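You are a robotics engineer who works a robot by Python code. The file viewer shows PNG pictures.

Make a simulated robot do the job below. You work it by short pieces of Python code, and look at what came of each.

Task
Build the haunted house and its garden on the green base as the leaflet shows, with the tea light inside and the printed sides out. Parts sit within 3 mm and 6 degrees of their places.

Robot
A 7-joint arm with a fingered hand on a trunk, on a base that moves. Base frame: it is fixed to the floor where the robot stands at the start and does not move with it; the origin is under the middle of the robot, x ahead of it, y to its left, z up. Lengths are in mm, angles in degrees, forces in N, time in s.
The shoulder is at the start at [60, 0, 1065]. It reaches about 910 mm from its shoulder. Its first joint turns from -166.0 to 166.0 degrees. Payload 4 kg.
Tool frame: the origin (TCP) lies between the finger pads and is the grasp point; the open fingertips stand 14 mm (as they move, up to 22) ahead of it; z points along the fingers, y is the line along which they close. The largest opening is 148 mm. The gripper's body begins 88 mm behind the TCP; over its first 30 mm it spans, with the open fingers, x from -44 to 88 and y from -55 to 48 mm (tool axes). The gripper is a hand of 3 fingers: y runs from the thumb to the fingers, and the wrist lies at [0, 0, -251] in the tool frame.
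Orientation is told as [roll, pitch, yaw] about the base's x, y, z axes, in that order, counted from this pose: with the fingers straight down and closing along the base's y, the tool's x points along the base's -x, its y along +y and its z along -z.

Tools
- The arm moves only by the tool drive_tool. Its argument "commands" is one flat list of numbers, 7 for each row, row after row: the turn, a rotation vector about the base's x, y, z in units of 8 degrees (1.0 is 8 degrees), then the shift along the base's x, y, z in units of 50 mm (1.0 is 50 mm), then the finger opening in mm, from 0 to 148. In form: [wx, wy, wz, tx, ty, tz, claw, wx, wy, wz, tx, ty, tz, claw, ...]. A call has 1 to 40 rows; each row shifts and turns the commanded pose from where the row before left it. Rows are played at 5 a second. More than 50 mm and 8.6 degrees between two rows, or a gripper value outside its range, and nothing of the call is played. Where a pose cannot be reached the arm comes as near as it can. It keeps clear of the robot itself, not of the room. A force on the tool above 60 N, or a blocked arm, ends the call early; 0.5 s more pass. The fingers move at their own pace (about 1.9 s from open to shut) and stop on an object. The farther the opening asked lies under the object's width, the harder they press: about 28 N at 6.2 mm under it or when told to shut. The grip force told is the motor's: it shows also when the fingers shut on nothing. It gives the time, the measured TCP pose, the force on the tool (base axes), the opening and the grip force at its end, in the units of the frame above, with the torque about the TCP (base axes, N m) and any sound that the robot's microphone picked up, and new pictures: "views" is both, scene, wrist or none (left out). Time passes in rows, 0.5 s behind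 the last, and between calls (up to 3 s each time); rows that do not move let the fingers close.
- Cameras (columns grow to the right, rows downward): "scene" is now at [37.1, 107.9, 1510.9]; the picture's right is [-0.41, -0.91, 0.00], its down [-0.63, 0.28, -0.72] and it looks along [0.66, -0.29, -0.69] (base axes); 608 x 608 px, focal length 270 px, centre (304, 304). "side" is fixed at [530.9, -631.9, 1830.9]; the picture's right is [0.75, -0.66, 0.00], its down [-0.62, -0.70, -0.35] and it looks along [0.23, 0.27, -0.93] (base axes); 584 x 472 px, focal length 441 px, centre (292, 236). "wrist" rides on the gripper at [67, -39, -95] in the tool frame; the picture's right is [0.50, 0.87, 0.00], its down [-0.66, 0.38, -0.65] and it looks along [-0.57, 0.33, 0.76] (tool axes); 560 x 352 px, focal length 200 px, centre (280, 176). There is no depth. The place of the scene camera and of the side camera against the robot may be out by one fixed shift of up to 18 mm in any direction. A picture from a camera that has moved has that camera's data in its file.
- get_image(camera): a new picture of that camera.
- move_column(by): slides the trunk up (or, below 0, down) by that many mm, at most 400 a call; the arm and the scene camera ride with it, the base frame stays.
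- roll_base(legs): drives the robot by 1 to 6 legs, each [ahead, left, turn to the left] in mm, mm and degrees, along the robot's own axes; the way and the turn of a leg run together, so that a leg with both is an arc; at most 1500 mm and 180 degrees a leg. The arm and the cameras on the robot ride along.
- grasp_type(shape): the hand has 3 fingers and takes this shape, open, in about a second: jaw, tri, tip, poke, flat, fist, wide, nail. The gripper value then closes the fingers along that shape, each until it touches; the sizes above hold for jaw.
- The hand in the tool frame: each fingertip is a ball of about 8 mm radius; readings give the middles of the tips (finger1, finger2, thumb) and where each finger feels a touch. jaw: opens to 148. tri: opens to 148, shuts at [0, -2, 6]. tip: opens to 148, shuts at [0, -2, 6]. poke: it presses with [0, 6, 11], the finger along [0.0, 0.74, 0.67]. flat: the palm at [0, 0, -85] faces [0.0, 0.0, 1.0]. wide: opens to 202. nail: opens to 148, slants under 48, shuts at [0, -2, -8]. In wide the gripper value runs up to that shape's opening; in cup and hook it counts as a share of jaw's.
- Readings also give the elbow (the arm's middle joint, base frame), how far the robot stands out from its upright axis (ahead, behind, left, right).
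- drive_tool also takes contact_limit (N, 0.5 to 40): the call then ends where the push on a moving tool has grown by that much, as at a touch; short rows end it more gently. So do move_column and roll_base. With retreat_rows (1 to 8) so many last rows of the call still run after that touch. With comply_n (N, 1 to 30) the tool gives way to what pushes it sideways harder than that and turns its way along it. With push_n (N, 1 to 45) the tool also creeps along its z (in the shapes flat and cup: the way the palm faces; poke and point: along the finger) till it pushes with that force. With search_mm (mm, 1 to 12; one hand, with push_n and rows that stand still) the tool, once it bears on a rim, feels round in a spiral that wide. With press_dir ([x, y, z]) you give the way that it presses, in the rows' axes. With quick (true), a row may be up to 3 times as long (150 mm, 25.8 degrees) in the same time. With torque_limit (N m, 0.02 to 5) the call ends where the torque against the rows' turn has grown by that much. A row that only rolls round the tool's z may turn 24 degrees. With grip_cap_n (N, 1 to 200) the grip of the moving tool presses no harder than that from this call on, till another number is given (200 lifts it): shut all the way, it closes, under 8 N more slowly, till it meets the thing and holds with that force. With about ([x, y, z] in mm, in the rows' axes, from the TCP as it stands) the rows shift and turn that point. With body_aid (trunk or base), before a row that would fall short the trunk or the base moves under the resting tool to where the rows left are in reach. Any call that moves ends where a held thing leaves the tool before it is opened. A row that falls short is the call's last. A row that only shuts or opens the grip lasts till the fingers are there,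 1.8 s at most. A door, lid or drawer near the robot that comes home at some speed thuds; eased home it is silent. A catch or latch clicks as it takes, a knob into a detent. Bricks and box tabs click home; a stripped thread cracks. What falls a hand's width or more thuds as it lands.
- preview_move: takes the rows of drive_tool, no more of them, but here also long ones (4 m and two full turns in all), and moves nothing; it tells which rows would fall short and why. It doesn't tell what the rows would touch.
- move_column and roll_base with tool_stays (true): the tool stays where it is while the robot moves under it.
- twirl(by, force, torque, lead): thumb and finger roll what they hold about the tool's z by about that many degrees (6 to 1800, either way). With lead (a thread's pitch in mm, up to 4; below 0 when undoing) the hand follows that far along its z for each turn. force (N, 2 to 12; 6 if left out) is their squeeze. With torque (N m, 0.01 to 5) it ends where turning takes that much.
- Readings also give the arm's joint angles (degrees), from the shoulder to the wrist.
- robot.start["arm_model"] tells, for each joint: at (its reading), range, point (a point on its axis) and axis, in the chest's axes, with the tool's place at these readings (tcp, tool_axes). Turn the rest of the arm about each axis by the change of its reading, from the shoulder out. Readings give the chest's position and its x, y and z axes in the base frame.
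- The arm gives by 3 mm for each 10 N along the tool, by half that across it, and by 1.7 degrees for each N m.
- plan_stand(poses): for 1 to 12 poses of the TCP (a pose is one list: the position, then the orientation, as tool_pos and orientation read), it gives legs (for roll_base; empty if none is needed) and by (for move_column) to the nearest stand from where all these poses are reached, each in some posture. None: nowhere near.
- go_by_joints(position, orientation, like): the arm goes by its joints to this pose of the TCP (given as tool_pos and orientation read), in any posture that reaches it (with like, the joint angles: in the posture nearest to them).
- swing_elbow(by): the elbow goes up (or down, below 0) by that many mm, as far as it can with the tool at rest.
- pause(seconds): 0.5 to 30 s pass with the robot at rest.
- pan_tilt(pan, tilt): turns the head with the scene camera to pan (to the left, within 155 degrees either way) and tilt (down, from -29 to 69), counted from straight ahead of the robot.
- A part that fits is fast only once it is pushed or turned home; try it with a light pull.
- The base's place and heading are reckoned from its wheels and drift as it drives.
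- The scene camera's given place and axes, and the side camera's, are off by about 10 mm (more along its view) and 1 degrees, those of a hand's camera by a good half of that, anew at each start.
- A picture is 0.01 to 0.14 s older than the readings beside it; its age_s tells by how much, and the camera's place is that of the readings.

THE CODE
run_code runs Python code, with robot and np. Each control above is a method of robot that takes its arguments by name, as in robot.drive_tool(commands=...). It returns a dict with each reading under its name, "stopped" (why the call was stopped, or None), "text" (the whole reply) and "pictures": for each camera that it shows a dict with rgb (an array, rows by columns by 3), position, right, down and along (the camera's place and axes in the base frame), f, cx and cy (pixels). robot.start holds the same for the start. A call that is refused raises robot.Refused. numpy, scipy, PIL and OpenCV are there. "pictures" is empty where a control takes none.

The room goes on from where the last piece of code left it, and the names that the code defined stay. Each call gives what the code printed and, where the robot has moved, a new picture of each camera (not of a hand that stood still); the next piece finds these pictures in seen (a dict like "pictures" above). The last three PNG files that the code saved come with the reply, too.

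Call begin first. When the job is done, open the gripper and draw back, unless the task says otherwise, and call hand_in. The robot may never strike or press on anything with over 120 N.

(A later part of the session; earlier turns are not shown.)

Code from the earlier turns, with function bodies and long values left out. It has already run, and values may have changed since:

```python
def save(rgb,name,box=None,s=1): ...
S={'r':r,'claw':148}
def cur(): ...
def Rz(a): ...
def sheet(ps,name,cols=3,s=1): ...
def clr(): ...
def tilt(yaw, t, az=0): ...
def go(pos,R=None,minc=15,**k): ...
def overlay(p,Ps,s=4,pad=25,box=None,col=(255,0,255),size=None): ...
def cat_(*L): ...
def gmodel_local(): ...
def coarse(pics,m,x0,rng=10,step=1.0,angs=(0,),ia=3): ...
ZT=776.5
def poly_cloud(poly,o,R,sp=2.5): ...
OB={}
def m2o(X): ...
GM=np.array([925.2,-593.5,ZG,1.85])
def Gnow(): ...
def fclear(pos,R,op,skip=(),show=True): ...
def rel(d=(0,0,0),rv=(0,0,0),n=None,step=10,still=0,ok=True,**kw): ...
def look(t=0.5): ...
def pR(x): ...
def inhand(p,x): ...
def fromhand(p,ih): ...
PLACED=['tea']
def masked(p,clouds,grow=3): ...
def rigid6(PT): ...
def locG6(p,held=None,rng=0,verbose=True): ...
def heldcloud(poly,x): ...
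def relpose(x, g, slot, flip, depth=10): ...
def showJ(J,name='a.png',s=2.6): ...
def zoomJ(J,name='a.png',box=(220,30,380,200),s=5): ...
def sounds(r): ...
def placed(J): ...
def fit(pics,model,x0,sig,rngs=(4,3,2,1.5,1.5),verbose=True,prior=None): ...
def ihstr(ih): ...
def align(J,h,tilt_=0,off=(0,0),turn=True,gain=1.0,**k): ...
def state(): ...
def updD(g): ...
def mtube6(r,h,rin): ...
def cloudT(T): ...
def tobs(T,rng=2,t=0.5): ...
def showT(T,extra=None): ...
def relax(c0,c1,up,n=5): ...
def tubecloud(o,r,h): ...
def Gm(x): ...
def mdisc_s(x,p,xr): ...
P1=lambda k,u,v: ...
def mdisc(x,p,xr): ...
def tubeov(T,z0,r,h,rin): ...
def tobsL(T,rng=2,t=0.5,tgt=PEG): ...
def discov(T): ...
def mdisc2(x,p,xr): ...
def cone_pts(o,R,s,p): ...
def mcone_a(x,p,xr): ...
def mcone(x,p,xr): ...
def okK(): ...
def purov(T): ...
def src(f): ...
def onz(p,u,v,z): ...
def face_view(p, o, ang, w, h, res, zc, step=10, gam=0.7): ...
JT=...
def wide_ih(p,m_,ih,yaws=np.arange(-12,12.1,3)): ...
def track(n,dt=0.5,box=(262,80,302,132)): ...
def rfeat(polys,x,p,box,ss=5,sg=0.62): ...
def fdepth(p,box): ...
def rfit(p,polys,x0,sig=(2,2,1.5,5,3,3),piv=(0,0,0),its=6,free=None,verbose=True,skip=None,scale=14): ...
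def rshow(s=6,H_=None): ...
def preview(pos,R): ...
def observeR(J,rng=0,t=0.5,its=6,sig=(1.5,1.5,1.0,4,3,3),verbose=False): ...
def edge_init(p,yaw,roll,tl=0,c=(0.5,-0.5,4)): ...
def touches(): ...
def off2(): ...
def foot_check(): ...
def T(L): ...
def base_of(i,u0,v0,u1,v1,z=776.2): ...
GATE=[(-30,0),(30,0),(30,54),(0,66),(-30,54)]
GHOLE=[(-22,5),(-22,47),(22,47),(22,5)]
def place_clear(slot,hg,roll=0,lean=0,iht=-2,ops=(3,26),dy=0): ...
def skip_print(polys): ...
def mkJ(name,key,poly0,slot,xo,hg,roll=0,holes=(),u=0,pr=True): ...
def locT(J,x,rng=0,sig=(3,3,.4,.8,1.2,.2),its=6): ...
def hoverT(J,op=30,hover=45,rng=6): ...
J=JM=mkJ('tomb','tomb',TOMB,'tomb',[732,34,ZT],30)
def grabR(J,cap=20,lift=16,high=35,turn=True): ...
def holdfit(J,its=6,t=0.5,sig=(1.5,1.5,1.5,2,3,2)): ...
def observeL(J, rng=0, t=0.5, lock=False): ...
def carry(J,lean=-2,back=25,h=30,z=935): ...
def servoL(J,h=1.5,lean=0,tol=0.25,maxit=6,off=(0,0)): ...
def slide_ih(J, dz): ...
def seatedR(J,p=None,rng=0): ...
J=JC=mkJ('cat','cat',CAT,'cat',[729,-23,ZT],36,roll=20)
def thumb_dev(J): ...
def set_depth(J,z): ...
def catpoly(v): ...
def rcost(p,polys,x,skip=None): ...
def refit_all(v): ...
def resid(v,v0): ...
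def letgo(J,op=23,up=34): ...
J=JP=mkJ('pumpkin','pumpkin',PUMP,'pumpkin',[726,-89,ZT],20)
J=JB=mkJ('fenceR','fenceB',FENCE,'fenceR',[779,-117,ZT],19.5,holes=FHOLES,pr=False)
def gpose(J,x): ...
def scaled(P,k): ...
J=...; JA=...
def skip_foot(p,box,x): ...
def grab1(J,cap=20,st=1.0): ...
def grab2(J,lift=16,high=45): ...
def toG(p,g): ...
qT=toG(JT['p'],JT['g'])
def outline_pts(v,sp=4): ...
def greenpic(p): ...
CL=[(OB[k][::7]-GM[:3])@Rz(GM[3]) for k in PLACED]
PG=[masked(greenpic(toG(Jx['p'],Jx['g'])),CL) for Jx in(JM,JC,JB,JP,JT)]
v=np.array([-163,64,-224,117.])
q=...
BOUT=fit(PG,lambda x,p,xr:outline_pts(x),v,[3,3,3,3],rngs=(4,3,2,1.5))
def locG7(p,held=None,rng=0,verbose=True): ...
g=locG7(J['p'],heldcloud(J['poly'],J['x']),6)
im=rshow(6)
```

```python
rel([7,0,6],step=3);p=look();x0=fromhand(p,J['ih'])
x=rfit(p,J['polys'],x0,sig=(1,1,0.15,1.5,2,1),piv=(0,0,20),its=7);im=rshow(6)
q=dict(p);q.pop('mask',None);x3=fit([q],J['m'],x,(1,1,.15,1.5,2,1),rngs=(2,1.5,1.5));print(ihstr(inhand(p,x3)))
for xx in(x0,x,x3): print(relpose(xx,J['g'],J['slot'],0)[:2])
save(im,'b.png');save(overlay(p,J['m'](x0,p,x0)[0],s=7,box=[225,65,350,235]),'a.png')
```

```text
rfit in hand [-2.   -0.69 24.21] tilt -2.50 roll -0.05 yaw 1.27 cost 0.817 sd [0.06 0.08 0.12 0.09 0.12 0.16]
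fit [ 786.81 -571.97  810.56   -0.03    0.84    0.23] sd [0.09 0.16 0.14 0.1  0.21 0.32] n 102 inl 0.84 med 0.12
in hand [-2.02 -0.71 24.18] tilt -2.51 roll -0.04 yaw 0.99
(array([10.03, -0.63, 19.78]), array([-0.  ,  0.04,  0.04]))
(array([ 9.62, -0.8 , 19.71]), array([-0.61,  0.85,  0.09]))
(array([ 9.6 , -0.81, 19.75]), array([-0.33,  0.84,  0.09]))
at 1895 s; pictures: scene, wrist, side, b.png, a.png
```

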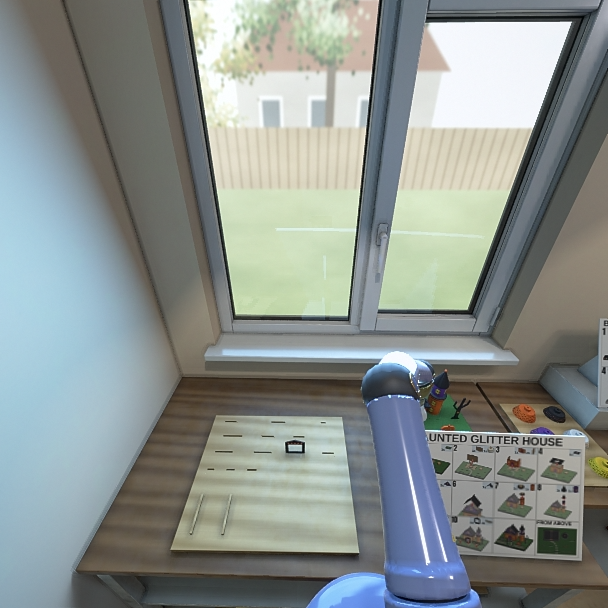

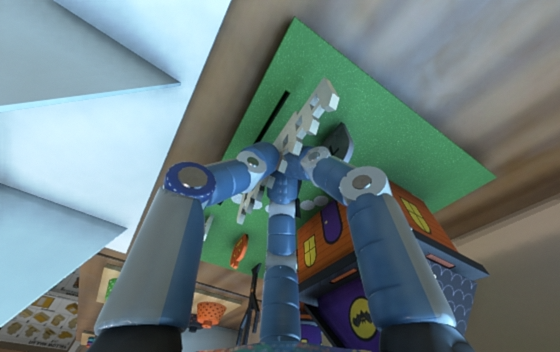

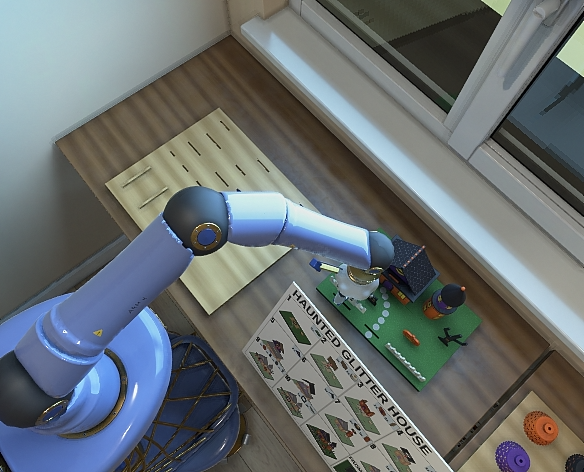

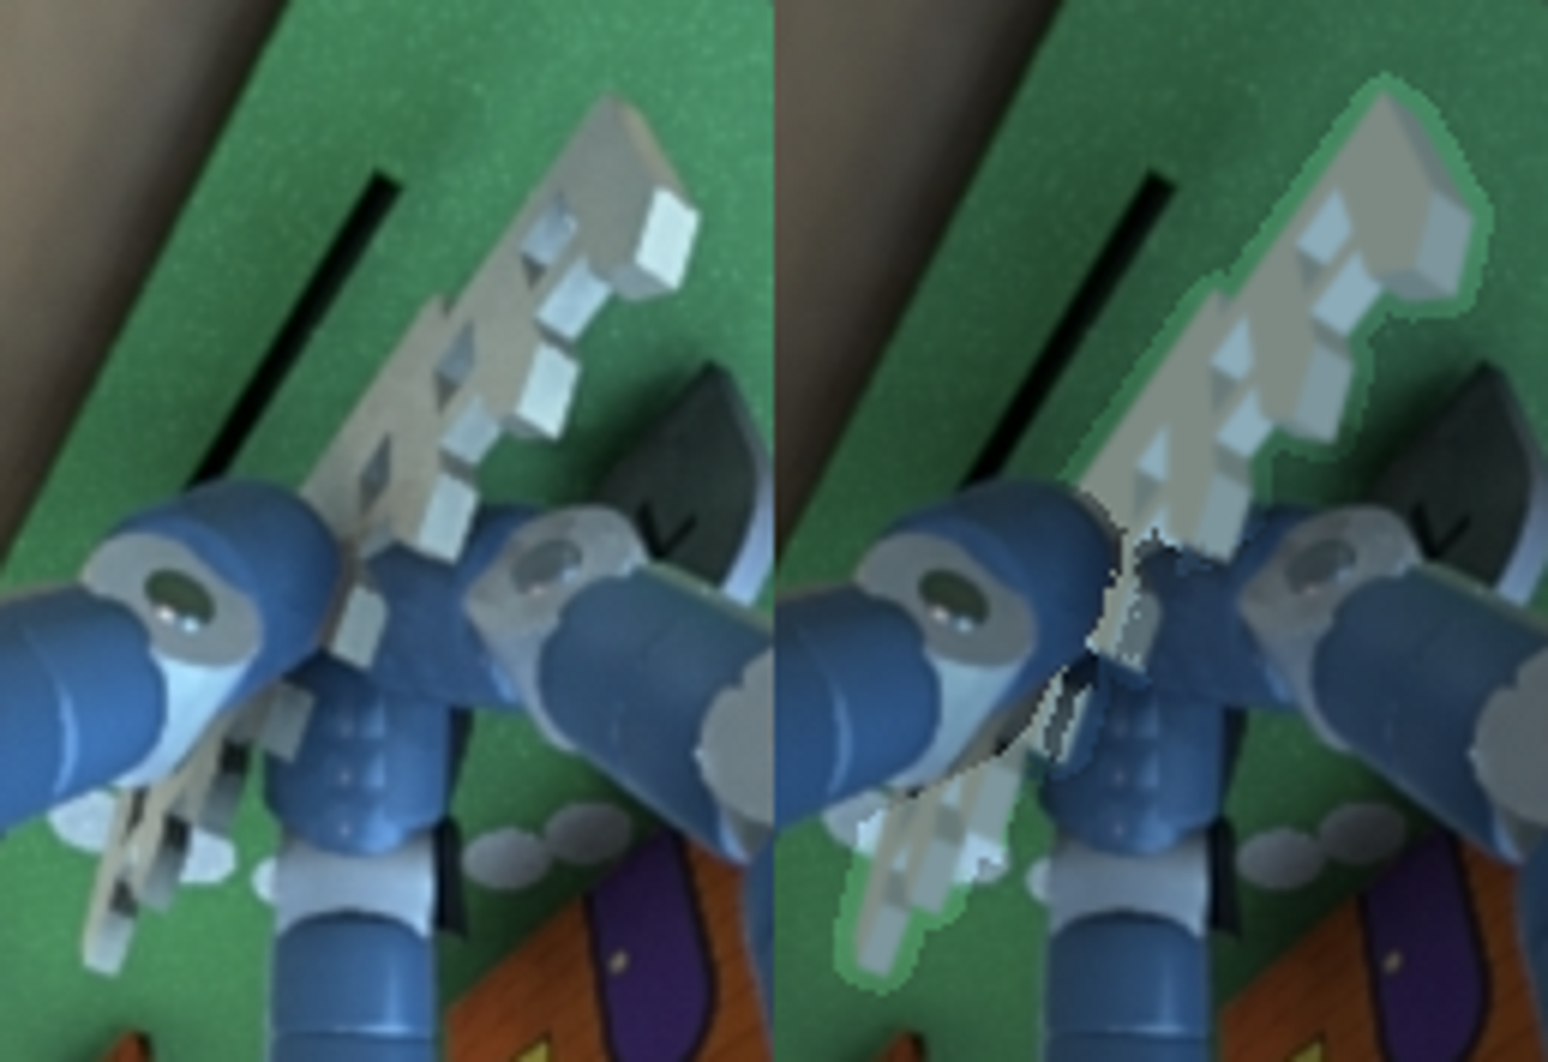

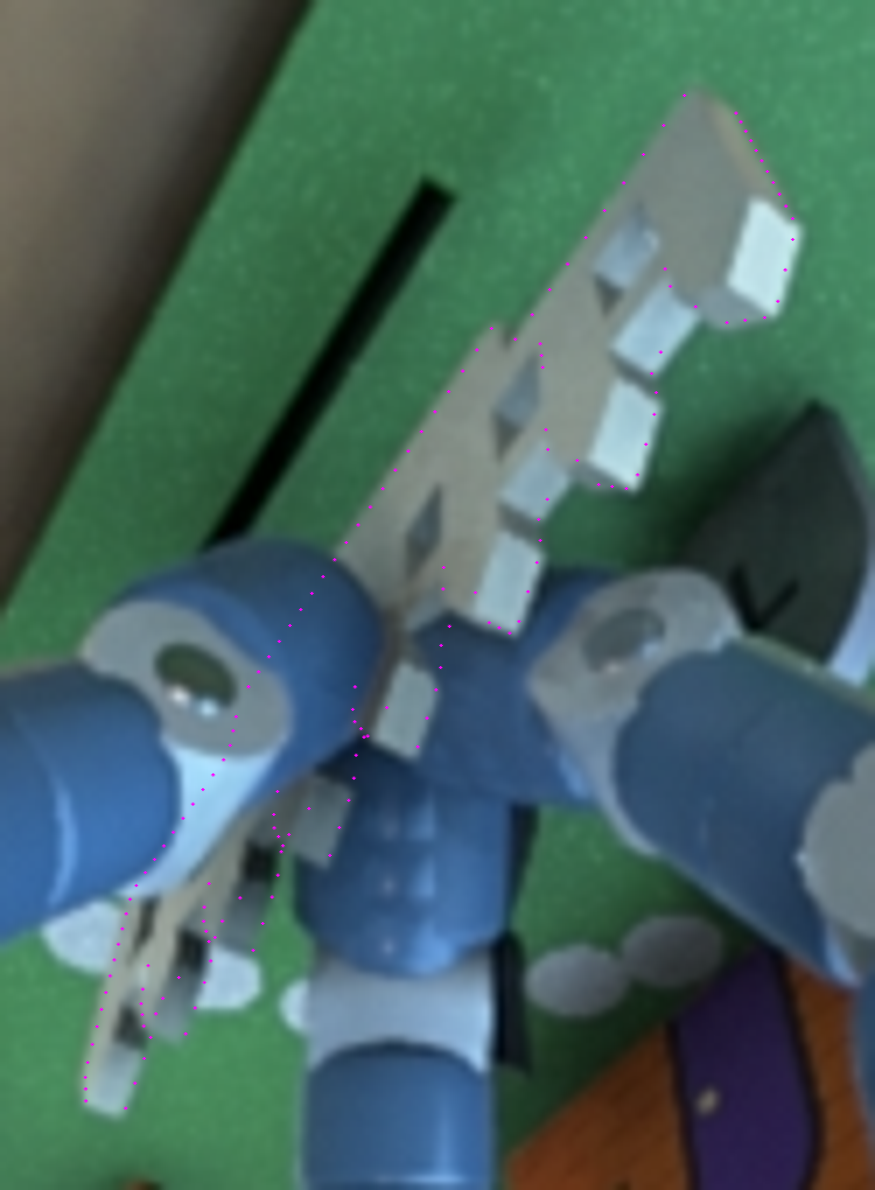

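```python
J['ih']=inhand(p,x3);observeL(J)
align(J,8,tilt_=0,contact_limit=2,ok=False);observeL(J)
if abs(J['a'][0])>0.2: align(J,4,turn=True);observeL(J)
print(servoL(J,2.0,0,tol=0.25,maxit=4));fclear(*cur(),4)
r=rel([0,0,-7],step=0.5,contact_limit=1.8);print(sounds(r));observeL(J)
if J['e'][2]<-3.5:
    r=rel([0,0,-8.5],step=0.5,contact_limit=2.5);print(sounds(r));observeL(J);state();c=fclear(*cur(),23)
zoomJ(J,'a.png',box=(255,60,345,170),s=8)
```

```text
tab: across 9.90 along -0.92 up 19.97 | yaw -0.60 tilt 0.93 roll 0.06 | in hand [-1.99 -0.75 24.16] tilt -2.45 roll -0.00 yaw 1.27 dev [-0.05  0.02  0.01] cost 0.82 | G n 162 inl 0.99 F [0.39, -0.31, 0.3]
   kept: across 9.95 along -0.95 up 19.96 | yaw -0.32 tilt 0.87 roll 0.10
tab: across 0.13 along -0.62 up 7.65 | yaw -0.94 tilt -0.43 roll -0.62 | in hand [-2.28 -0.69 24.39] tilt -2.79 roll 0.32 yaw 1.68 dev [ 0.07 -0.33 -0.21] cost 0.94 | G n 153 inl 0.97 F [0.12, 0.02, 0.01]
   kept: across 0.06 along -0.29 up 7.85 | yaw -0.26 tilt -0.14 roll -0.26
tab: across 0.32 along 0.27 up 3.40 | yaw -0.61 tilt -0.67 roll -0.26 | in hand [-2.3  -0.66 24.42] tilt -2.97 roll 0.39 yaw 1.85 dev [ 0.13 -0.36 -0.25] cost 0.94 | G n 163 inl 0.98 F [-0.11, 0.15, -0.01]
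   kept: across 0.18 along 0.63 up 3.65 | yaw 0.23 tilt -0.20 roll 0.16
tab: across 0.38 along -0.80 up 2.22 | yaw -0.71 tilt -0.84 roll -0.46 | in hand [-2.37 -0.65 24.34] tilt -3.12 roll 0.58 yaw 1.95 dev [ 0.16 -0.46 -0.16] cost 0.96 | G n 165 inl 0.98 F [0.24, -0.34, -0.1]
   kept: across 0.21 along -0.34 up 2.39 | yaw 0.22 tilt -0.22 roll 0.13
True
finger clearance {'cat': 20.0, 'tomb': 25.6, 'ceil': 58.1, 'roof': 62.0}
[]
tab: across 1.02 along -0.69 up -3.96 | yaw -0.65 tilt -1.93 roll -0.46 | in hand [-2.37 -0.29 24.09] tilt -4.23 roll 0.68 yaw 1.91 dev [ 0.74 -0.47  0.08] cost 1.11 | G n 175 inl 0.97 F [-0.17, 0.39, -0.2]
   kept: across 0.28 along -0.22 up -4.04 | yaw 0.23 tilt -0.19 roll 0.21
STOP stopped in row 15: the force on the tool changed by as much as was asked; the commanded pose now lies on the row's line, as far along as the tool got
[]
tab: across 2.70 along -0.10 up -10.78 | yaw -0.09 tilt -4.06 roll 0.18 | in hand [-2.16  0.86 24.24] tilt -6.40 roll 0.04 yaw 1.29 dev [ 2.25 -0.12 -0.11] cost 1.06 | G n 191 inl 0.97 F [-0.08, -0.04, 1.05]
   kept: across 0.45 along 0.02 up -10.68 | yaw 0.22 tilt -0.18 roll 0.18
open 5.2 gf 20.0 tips [[4.3, 5.0, 3.8], [-5.8, 4.7, 3.9], [-0.1, -9.2, 5.5]] ['touch: [-, -, [-0.3, -3.6, 5.0]]'] F [-0.08, -0.04, 1.05] []
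finger clearance {'cat': 10.1, 'tomb': 18.7, 'ceil': 54.0, 'roof': 57.7}
at 1907 s; pictures: scene, wrist, side, a.png
```

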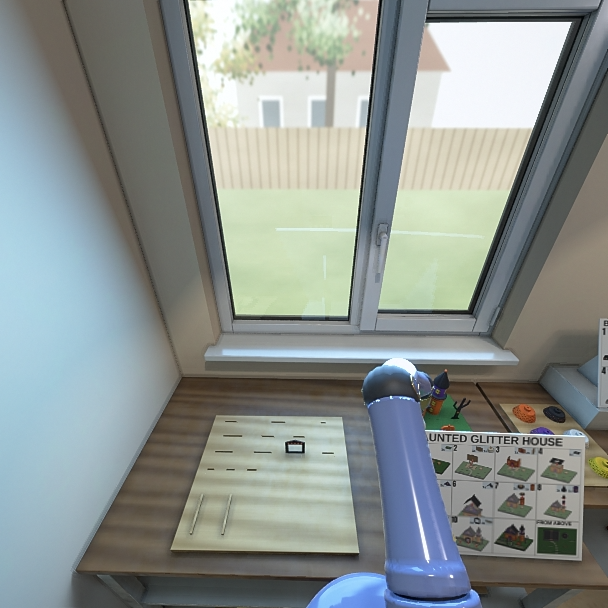

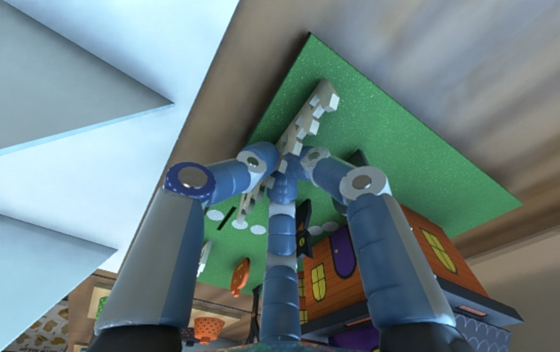

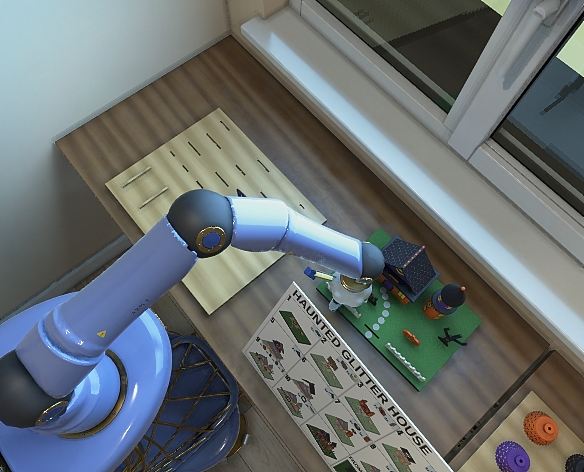

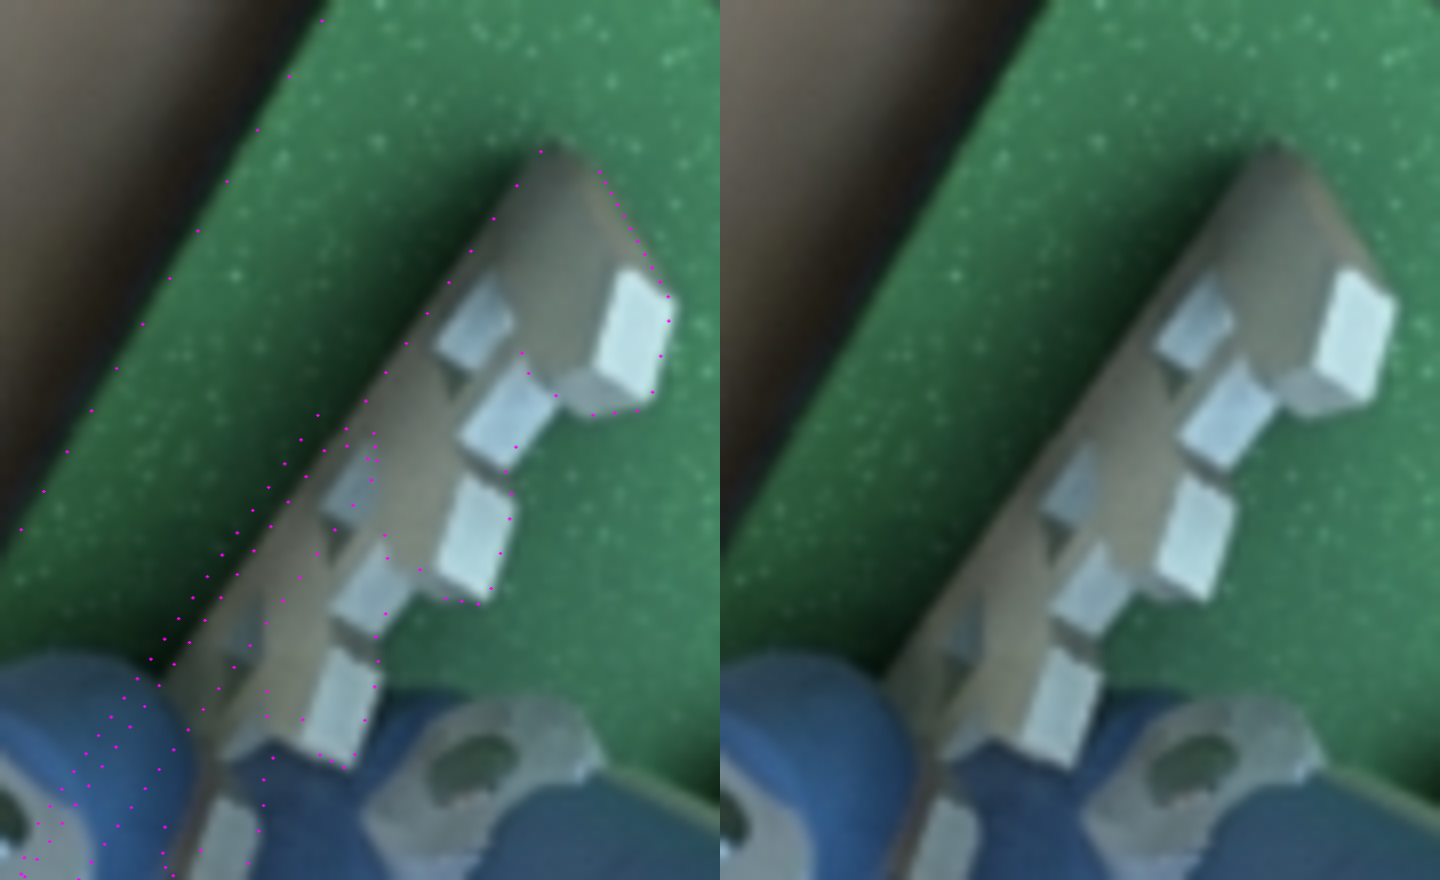

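```python
def seatedR(J,p=None,rng=0):
    p=p or look();s=J['slot'];C=poly_cloud(J['poly0'],Gm([s[0],s[1],0]),Rz(GM[3]))
    g=locG7(p,m2o(C),rng,False);x=np.r_[g[:3]+pR(g)@[s[0],s[1],0],g[3],0,0]
    x=rfit(p,J['polys0'],x,sig=(0.4,0.5,2.5,1,3,1),verbose=False,skip=J['skip0'],its=8);e,a,_,_=relpose(x,g,s,0,0);print(J['name'],'offset',e,'angles',a,'cost %.2f'%rfit.info['cost'],'G n',locG6.info['n']);return p
J['skip0']=None
if letgo(J,up=36):
    seatedR(J);placed(J);save(rshow(5),'b.png')
    go(cur()[0]+[8,0,95],step=15);go([785,-300,955],tilt(-90,0),claw=30)
    J=JG=mkJ('gate','gate',GATE,'gate',[777,-222,ZT],53,holes=[GHOLE]);J['loc']=locG7;J['gm']=JA['gm']
    J['xm']=np.array([770.5,-202,ZT]);g=Gnow();place_clear('gate',53,0,0,ops=(3,23))
    hoverT(J,rng=8,hover=40);save(rshow(6),'a.png')
```

```text
open 21.5 gf 0.1 tips [[15.7, 8.9, 5.9], [-15.3, 10.6, 5.7], [-0.1, -18.7, 7.4]] [] F [-0.06, 0.0, 0.18] []
9.9
fenceL offset [ 0.17  0.02 -0.01] angles [-0.22 -1.2  -0.21] cost 0.61 G n 195
gate 53 roll 0 lean 0 dy 0 reach 594 {'fenceR': 26.6, 'fenceL': 26.6, 'cat': 28.0, 'pumpkin': 47.3} {'upper': 213, 'fore': 76, 'hand': 64, 'cam': 64}
finger clearance {}
reach 532.5917986600841
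part [ 776.39 -223.52  777.45   -2.48   -0.08   -0.02] cost 0.52 to grip [  1.63   0.67 -39.  ] [-0.08 -0.08  0.2 ]
at 1920 s; pictures: scene, wrist, side, b.png, a.png
```

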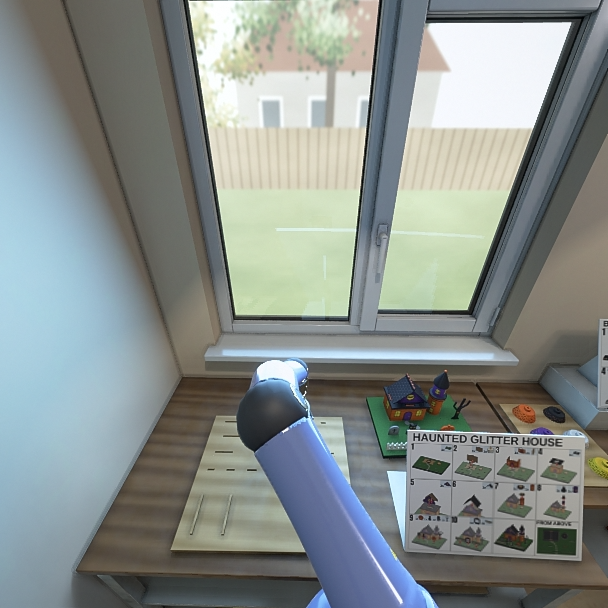

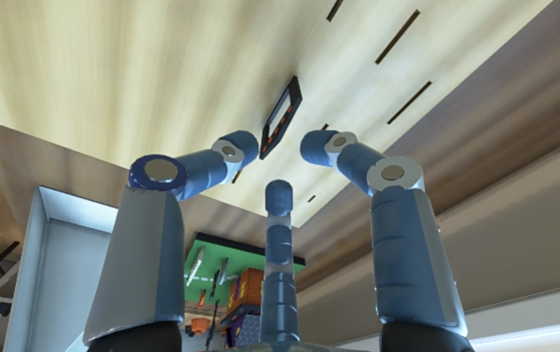

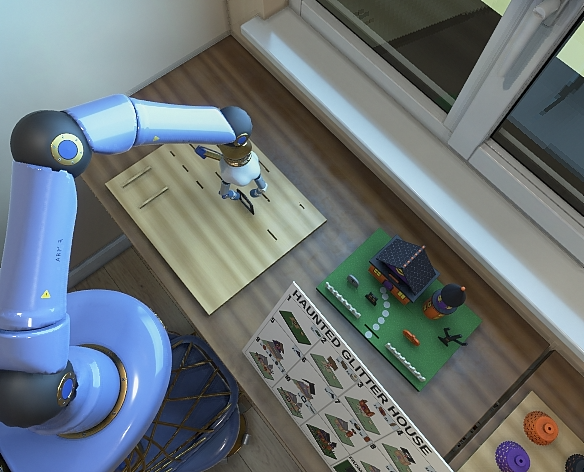

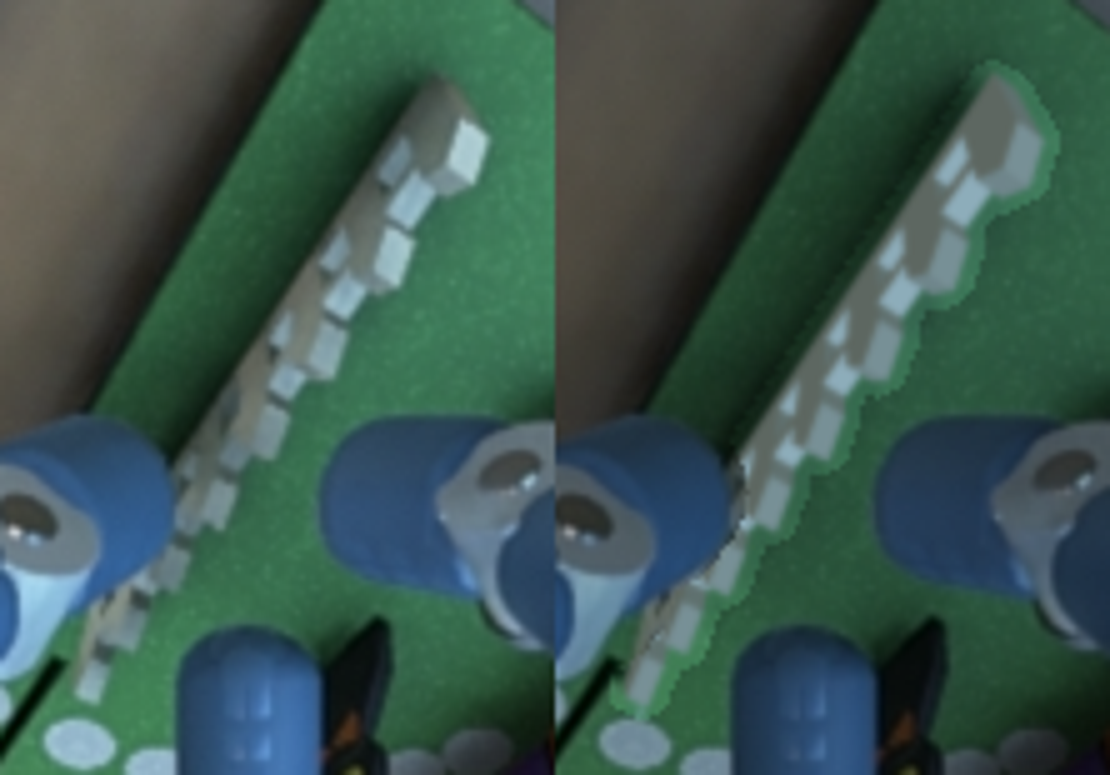

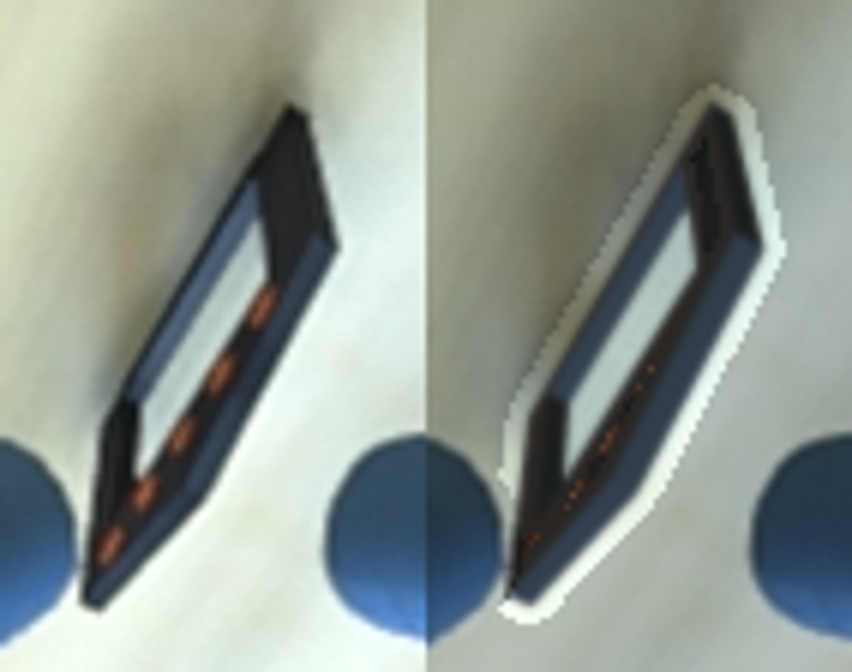

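```python
J['hg']=53.5
grab1(J,st=0.7);t=S['r']['fingertips']
if abs(t[0][0]+t[1][0])<4 and S['r']['finger_force']>12 and abs(S['r']['mean force'][0])<2.5: grab2(J);save(rshow(7),'b.png')
```

```text
part [ 776.02 -222.91  776.19   -2.63   -0.02    0.01] cost 0.59 to grip [  0.86   0.15 -17.09] [-0.16 -0.19 -0.4 ]
part [ 776.93 -223.59  776.71   -2.71   -0.21    0.09] cost 0.46 to grip [ 0.45 -0.38 -1.49] [-0.12 -0.07 -0.52]
in hand [-0.47 -2.05 61.  ] tilt -0.29 roll 0.03 yaw 0.52
open 3.0 gf 20.1 tips [[5.1, 4.2, 4.6], [-4.8, 4.6, 4.6], [0.6, -9.7, 5.4]] F [-0.44, -0.28, -0.08] ['touch: [-, -, [-0.2, -5.6, 4.5]]']
open 3.0 gf 20.1 tips [[5.1, 4.2, 4.6], [-4.8, 4.6, 4.6], [0.6, -9.7, 5.4]] ['touch: [-, -, [-0.3, -5.0, 5.1]]'] F [-0.15, 0.02, 0.02] []
open 3.0 gf 20.1 tips [[5.1, 4.2, 4.6], [-4.8, 4.6, 4.6], [0.6, -9.7, 5.4]] ['touch: [-, -, [-0.5, -5.2, 5.2]]'] F [-0.15, -0.14, -0.16] []
rfit in hand [-1.   -0.59 58.65] tilt -2.22 roll 1.00 yaw 0.73 cost 0.588 sd [0.09 0.13 0.27 0.08 0.05 0.14]
rfit in hand [-0.92 -0.65 58.31] tilt -2.27 roll 1.02 yaw 0.72 cost 0.697 sd [0.13 0.12 0.29 0.1  0.08 0.12]
open 3.0 gf 19.6 tips [[5.1, 4.2, 4.6], [-4.8, 4.6, 4.6], [0.6, -9.7, 5.4]] ['touch: [-, -, [0.1, -5.4, 4.6]]'] F [0.05, -0.2, -0.02] []
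thumb touch in the part frame [-2.29 -0.06 53.3 ] (face at -2)
at 1937 s; pictures: scene, wrist, side, a.png, b.png
```

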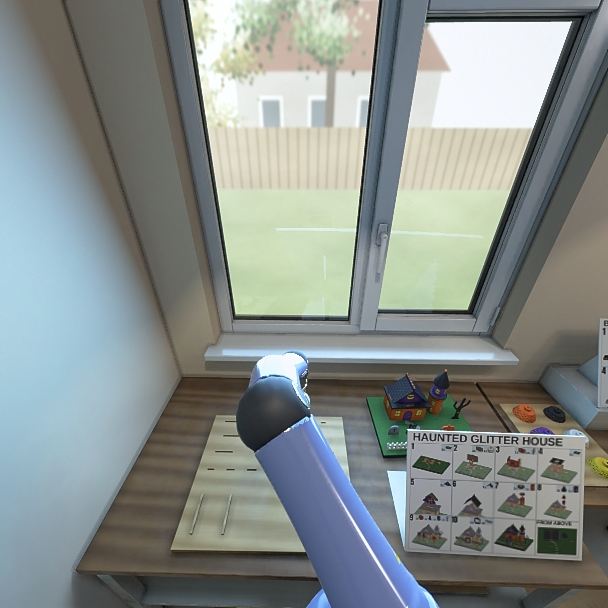

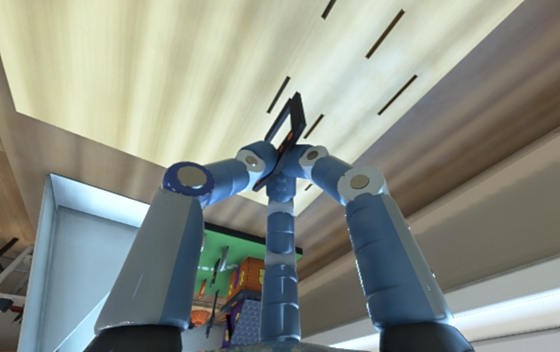

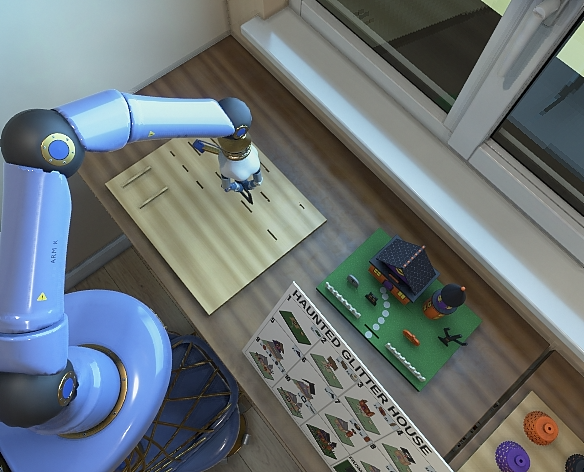

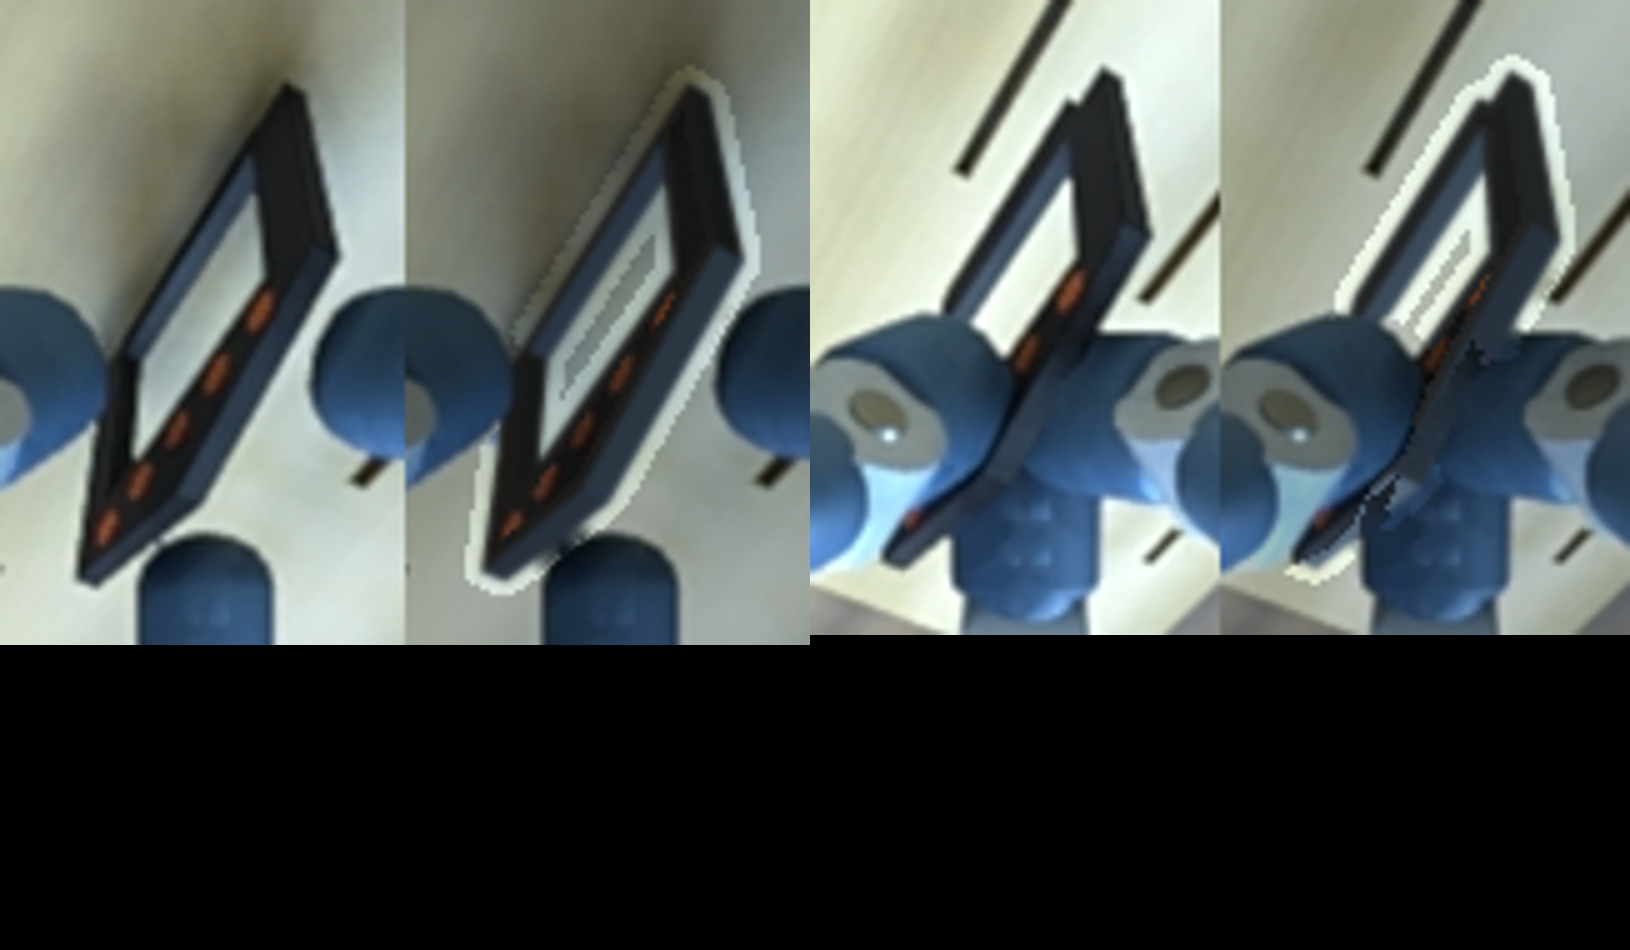

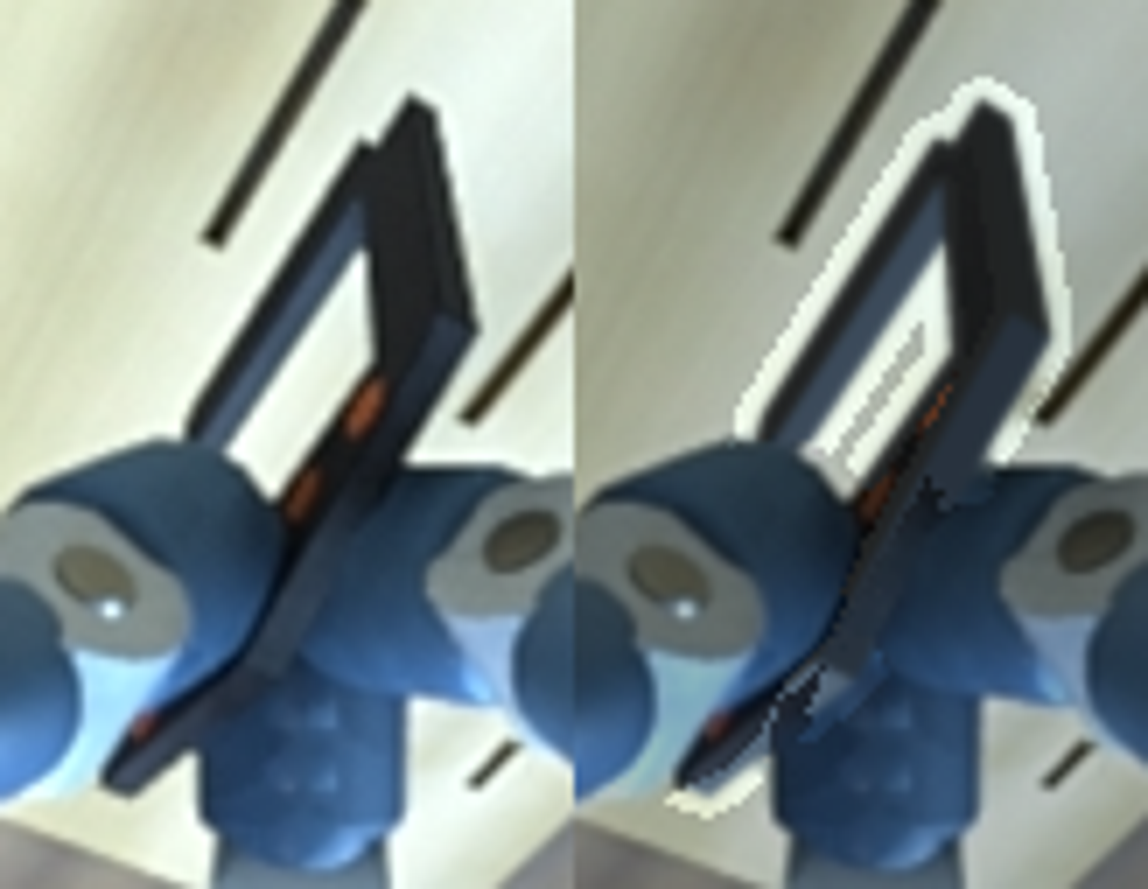

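```python
carry(J,lean=0,back=0,h=48,z=950);showJ(J);save(rshow(6),'b.png');print(clr(),S['r']['joint angles'])
```

```text
finger clearance {'cat': 67.4, 'roof': 72.2, 'fenceR': 75.2, 'fenceL': 75.4}
tab: across -0.10 along -0.46 up 48.60 | yaw -0.03 tilt 0.14 roll -0.64 | in hand [-1.01 -0.59 58.13] tilt -2.30 roll 1.43 yaw 0.92 dev [ 0.08 -0.17  0.18] cost 0.25 | G n 205 inl 0.98 F [-0.28, -0.38, 0.28]
   kept: across -0.18 along -0.29 up 48.42 | yaw 0.15 tilt 0.18 roll -0.24
open 3.1 gf 19.6 tips [[5.1, 4.2, 4.6], [-4.8, 4.6, 4.6], [0.6, -9.7, 5.4]] ['touch: [-, -, [0.7, -5.0, 5.6]]'] F [-0.28, -0.38, 0.28] []
{'upper': 205, 'fore': 120, 'hand': 59, 'cam': 35} [8.1, 64.3, -38.6, 65.1, 37.8, 65.1, -50.3]
at 1946 s; pictures: scene, wrist, side, a.png, b.png
```

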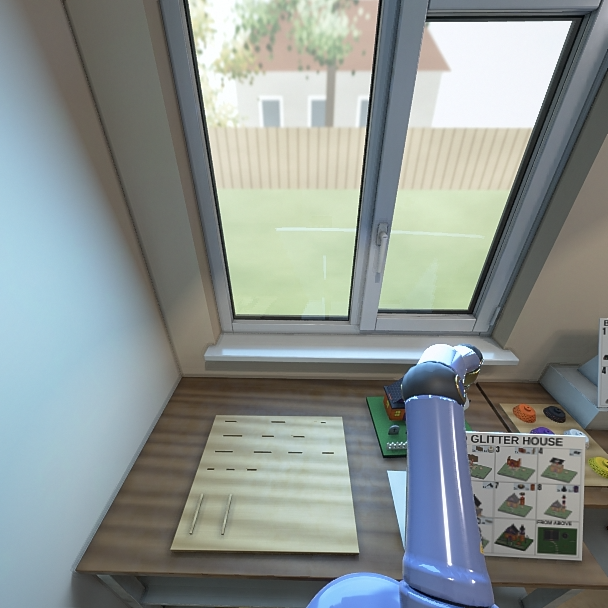

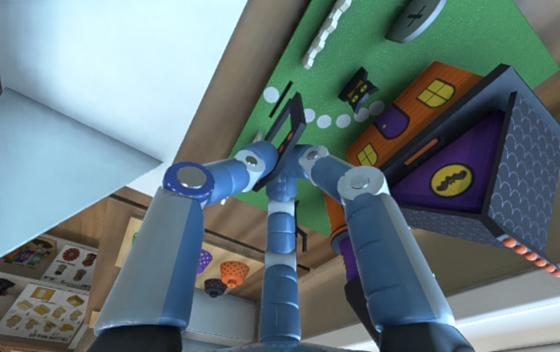

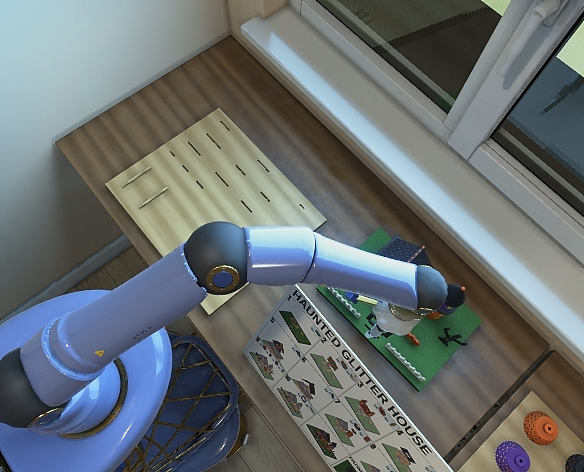

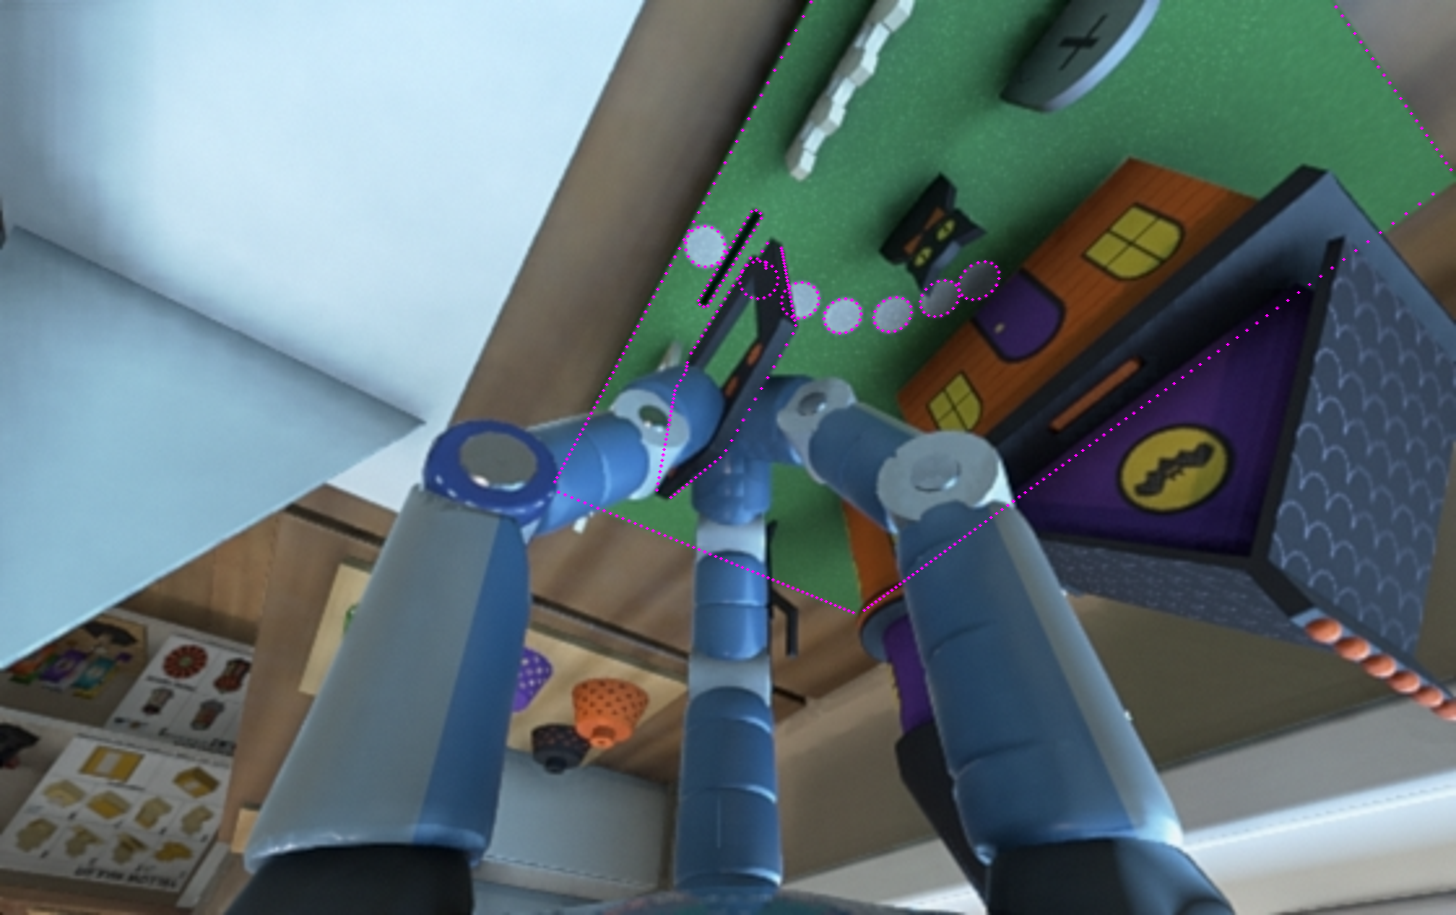

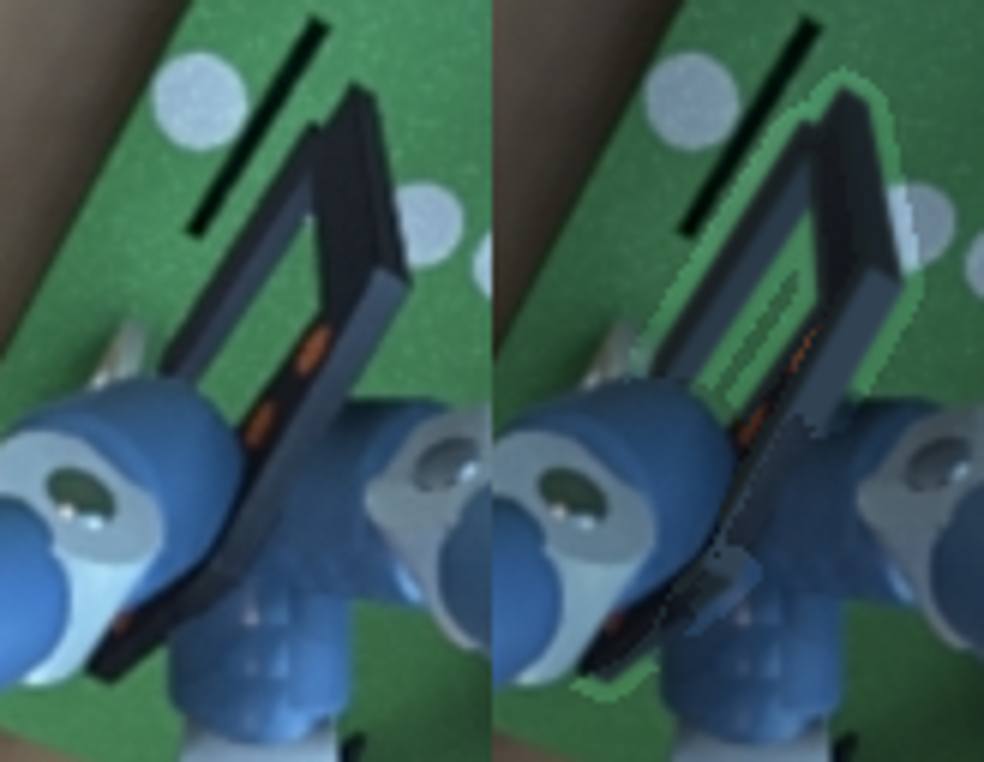

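```python
align(J,10,tilt_=0,turn=False,contact_limit=2,ok=False);observeL(J)
print(servoL(J,2.0,0,tol=0.25,maxit=4));fclear(*cur(),4)
r=rel([0,0,-7],step=0.5,contact_limit=1.8);print(sounds(r));observeL(J)
if J['e'][2]<-3.8:
    r=rel([0,0,-8.5],step=0.5,contact_limit=2.5);print(sounds(r));observeL(J);state();c=fclear(*cur(),23)
zoomJ(J,'a.png',box=(245,75,335,200),s=7)
```

```text
tab: across -0.43 along -0.50 up 10.28 | yaw 0.41 tilt 0.68 roll -0.05 | in hand [-0.32 -0.95 58.2 ] tilt -1.83 roll 0.78 yaw 0.37 dev [-0.38  0.63  0.14] cost 0.39 | G n 123 inl 0.98 F [-0.14, -0.08, 0.32]
   kept: across -0.05 along -1.14 up 10.14 | yaw 0.07 tilt 0.23 roll -0.29
tab: across -0.59 along 1.34 up 2.57 | yaw -0.18 tilt 0.52 roll 0.30 | in hand [-0.32 -0.88 58.05] tilt -2.02 roll 0.48 yaw 0.90 dev [-0.27  0.68  0.28] cost 0.36 | G n 120 inl 0.96 F [-0.17, -0.28, -0.16]
   kept: across -0.32 along 0.66 up 2.28 | yaw 0.02 tilt 0.26 roll -0.24
tab: across -0.62 along 1.40 up 2.71 | yaw -0.05 tilt 0.55 roll 0.34 | in hand [-0.26 -0.92 57.96] tilt -1.99 roll 0.44 yaw 0.78 dev [-0.32  0.74  0.37] cost 0.35 | G n 120 inl 0.97 F [0.02, 0.45, 0.0]
   kept: across -0.30 along 0.65 up 2.34 | yaw 0.03 tilt 0.27 roll -0.24
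tab: across -0.56 along 0.13 up 2.15 | yaw -0.15 tilt 0.40 roll 0.01 | in hand [-0.31 -1.   57.81] tilt -2.00 roll 0.72 yaw 0.93 dev [-0.38  0.65  0.52] cost 0.38 | G n 119 inl 0.98 F [-0.3, -0.22, 0.02]
   kept: across -0.17 along -0.52 up 1.63 | yaw 0.07 tilt 0.13 roll -0.29
tab: across -0.48 along 0.20 up 1.88 | yaw -0.07 tilt 0.43 roll 0.23 | in hand [-0.3  -0.91 58.11] tilt -1.97 roll 0.50 yaw 0.87 dev [-0.31  0.7   0.22] cost 0.34 | G n 122 inl 0.98 F [-0.04, -0.12, -0.06]
   kept: across -0.16 along -0.50 up 1.66 | yaw 0.09 tilt 0.13 roll -0.29
False
finger clearance {'fenceR': 39.0, 'fenceL': 40.1, 'cat': 41.5, 'pumpkin': 60.4}
[]
tab: across 0.22 along 1.26 up -4.99 | yaw 0.10 tilt 0.73 roll 0.28 | in hand [-0.25 -1.06 58.16] tilt -1.72 roll 0.46 yaw 0.67 dev [-0.51  0.76  0.18] cost 0.31 | G n 119 inl 0.94 F [-0.07, -0.23, -0.35]
   kept: across 0.73 along 0.50 up -5.17 | yaw 0.07 tilt 0.18 roll -0.28
STOP stopped in row 12: the force on the tool changed by as much as was asked; the commanded pose now lies on the row's line, as far along as the tool got
[]
tab: across 0.14 along 0.79 up -9.78 | yaw 0.57 tilt 0.33 roll -0.19 | in hand [-0.59 -0.62 58.26] tilt -2.07 roll 0.95 yaw 0.21 dev [-0.01  0.34  0.06] cost 0.28 | G n 118 inl 0.92 F [0.23, -0.29, 1.14]
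   kept: across 0.15 along 0.45 up -9.84 | yaw 0.06 tilt 0.13 roll -0.26
open 3.1 gf 20.1 tips [[5.1, 4.2, 4.6], [-4.8, 4.6, 4.6], [0.6, -9.7, 5.4]] ['touch: [-, -, [0.4, -5.5, 4.9]]'] F [0.23, -0.29, 1.14] []
finger clearance {'fenceL': 26.9, 'cat': 28.0, 'fenceR': 28.3, 'pumpkin': 47.5}
at 1960 s; pictures: scene, wrist, side, a.png
```

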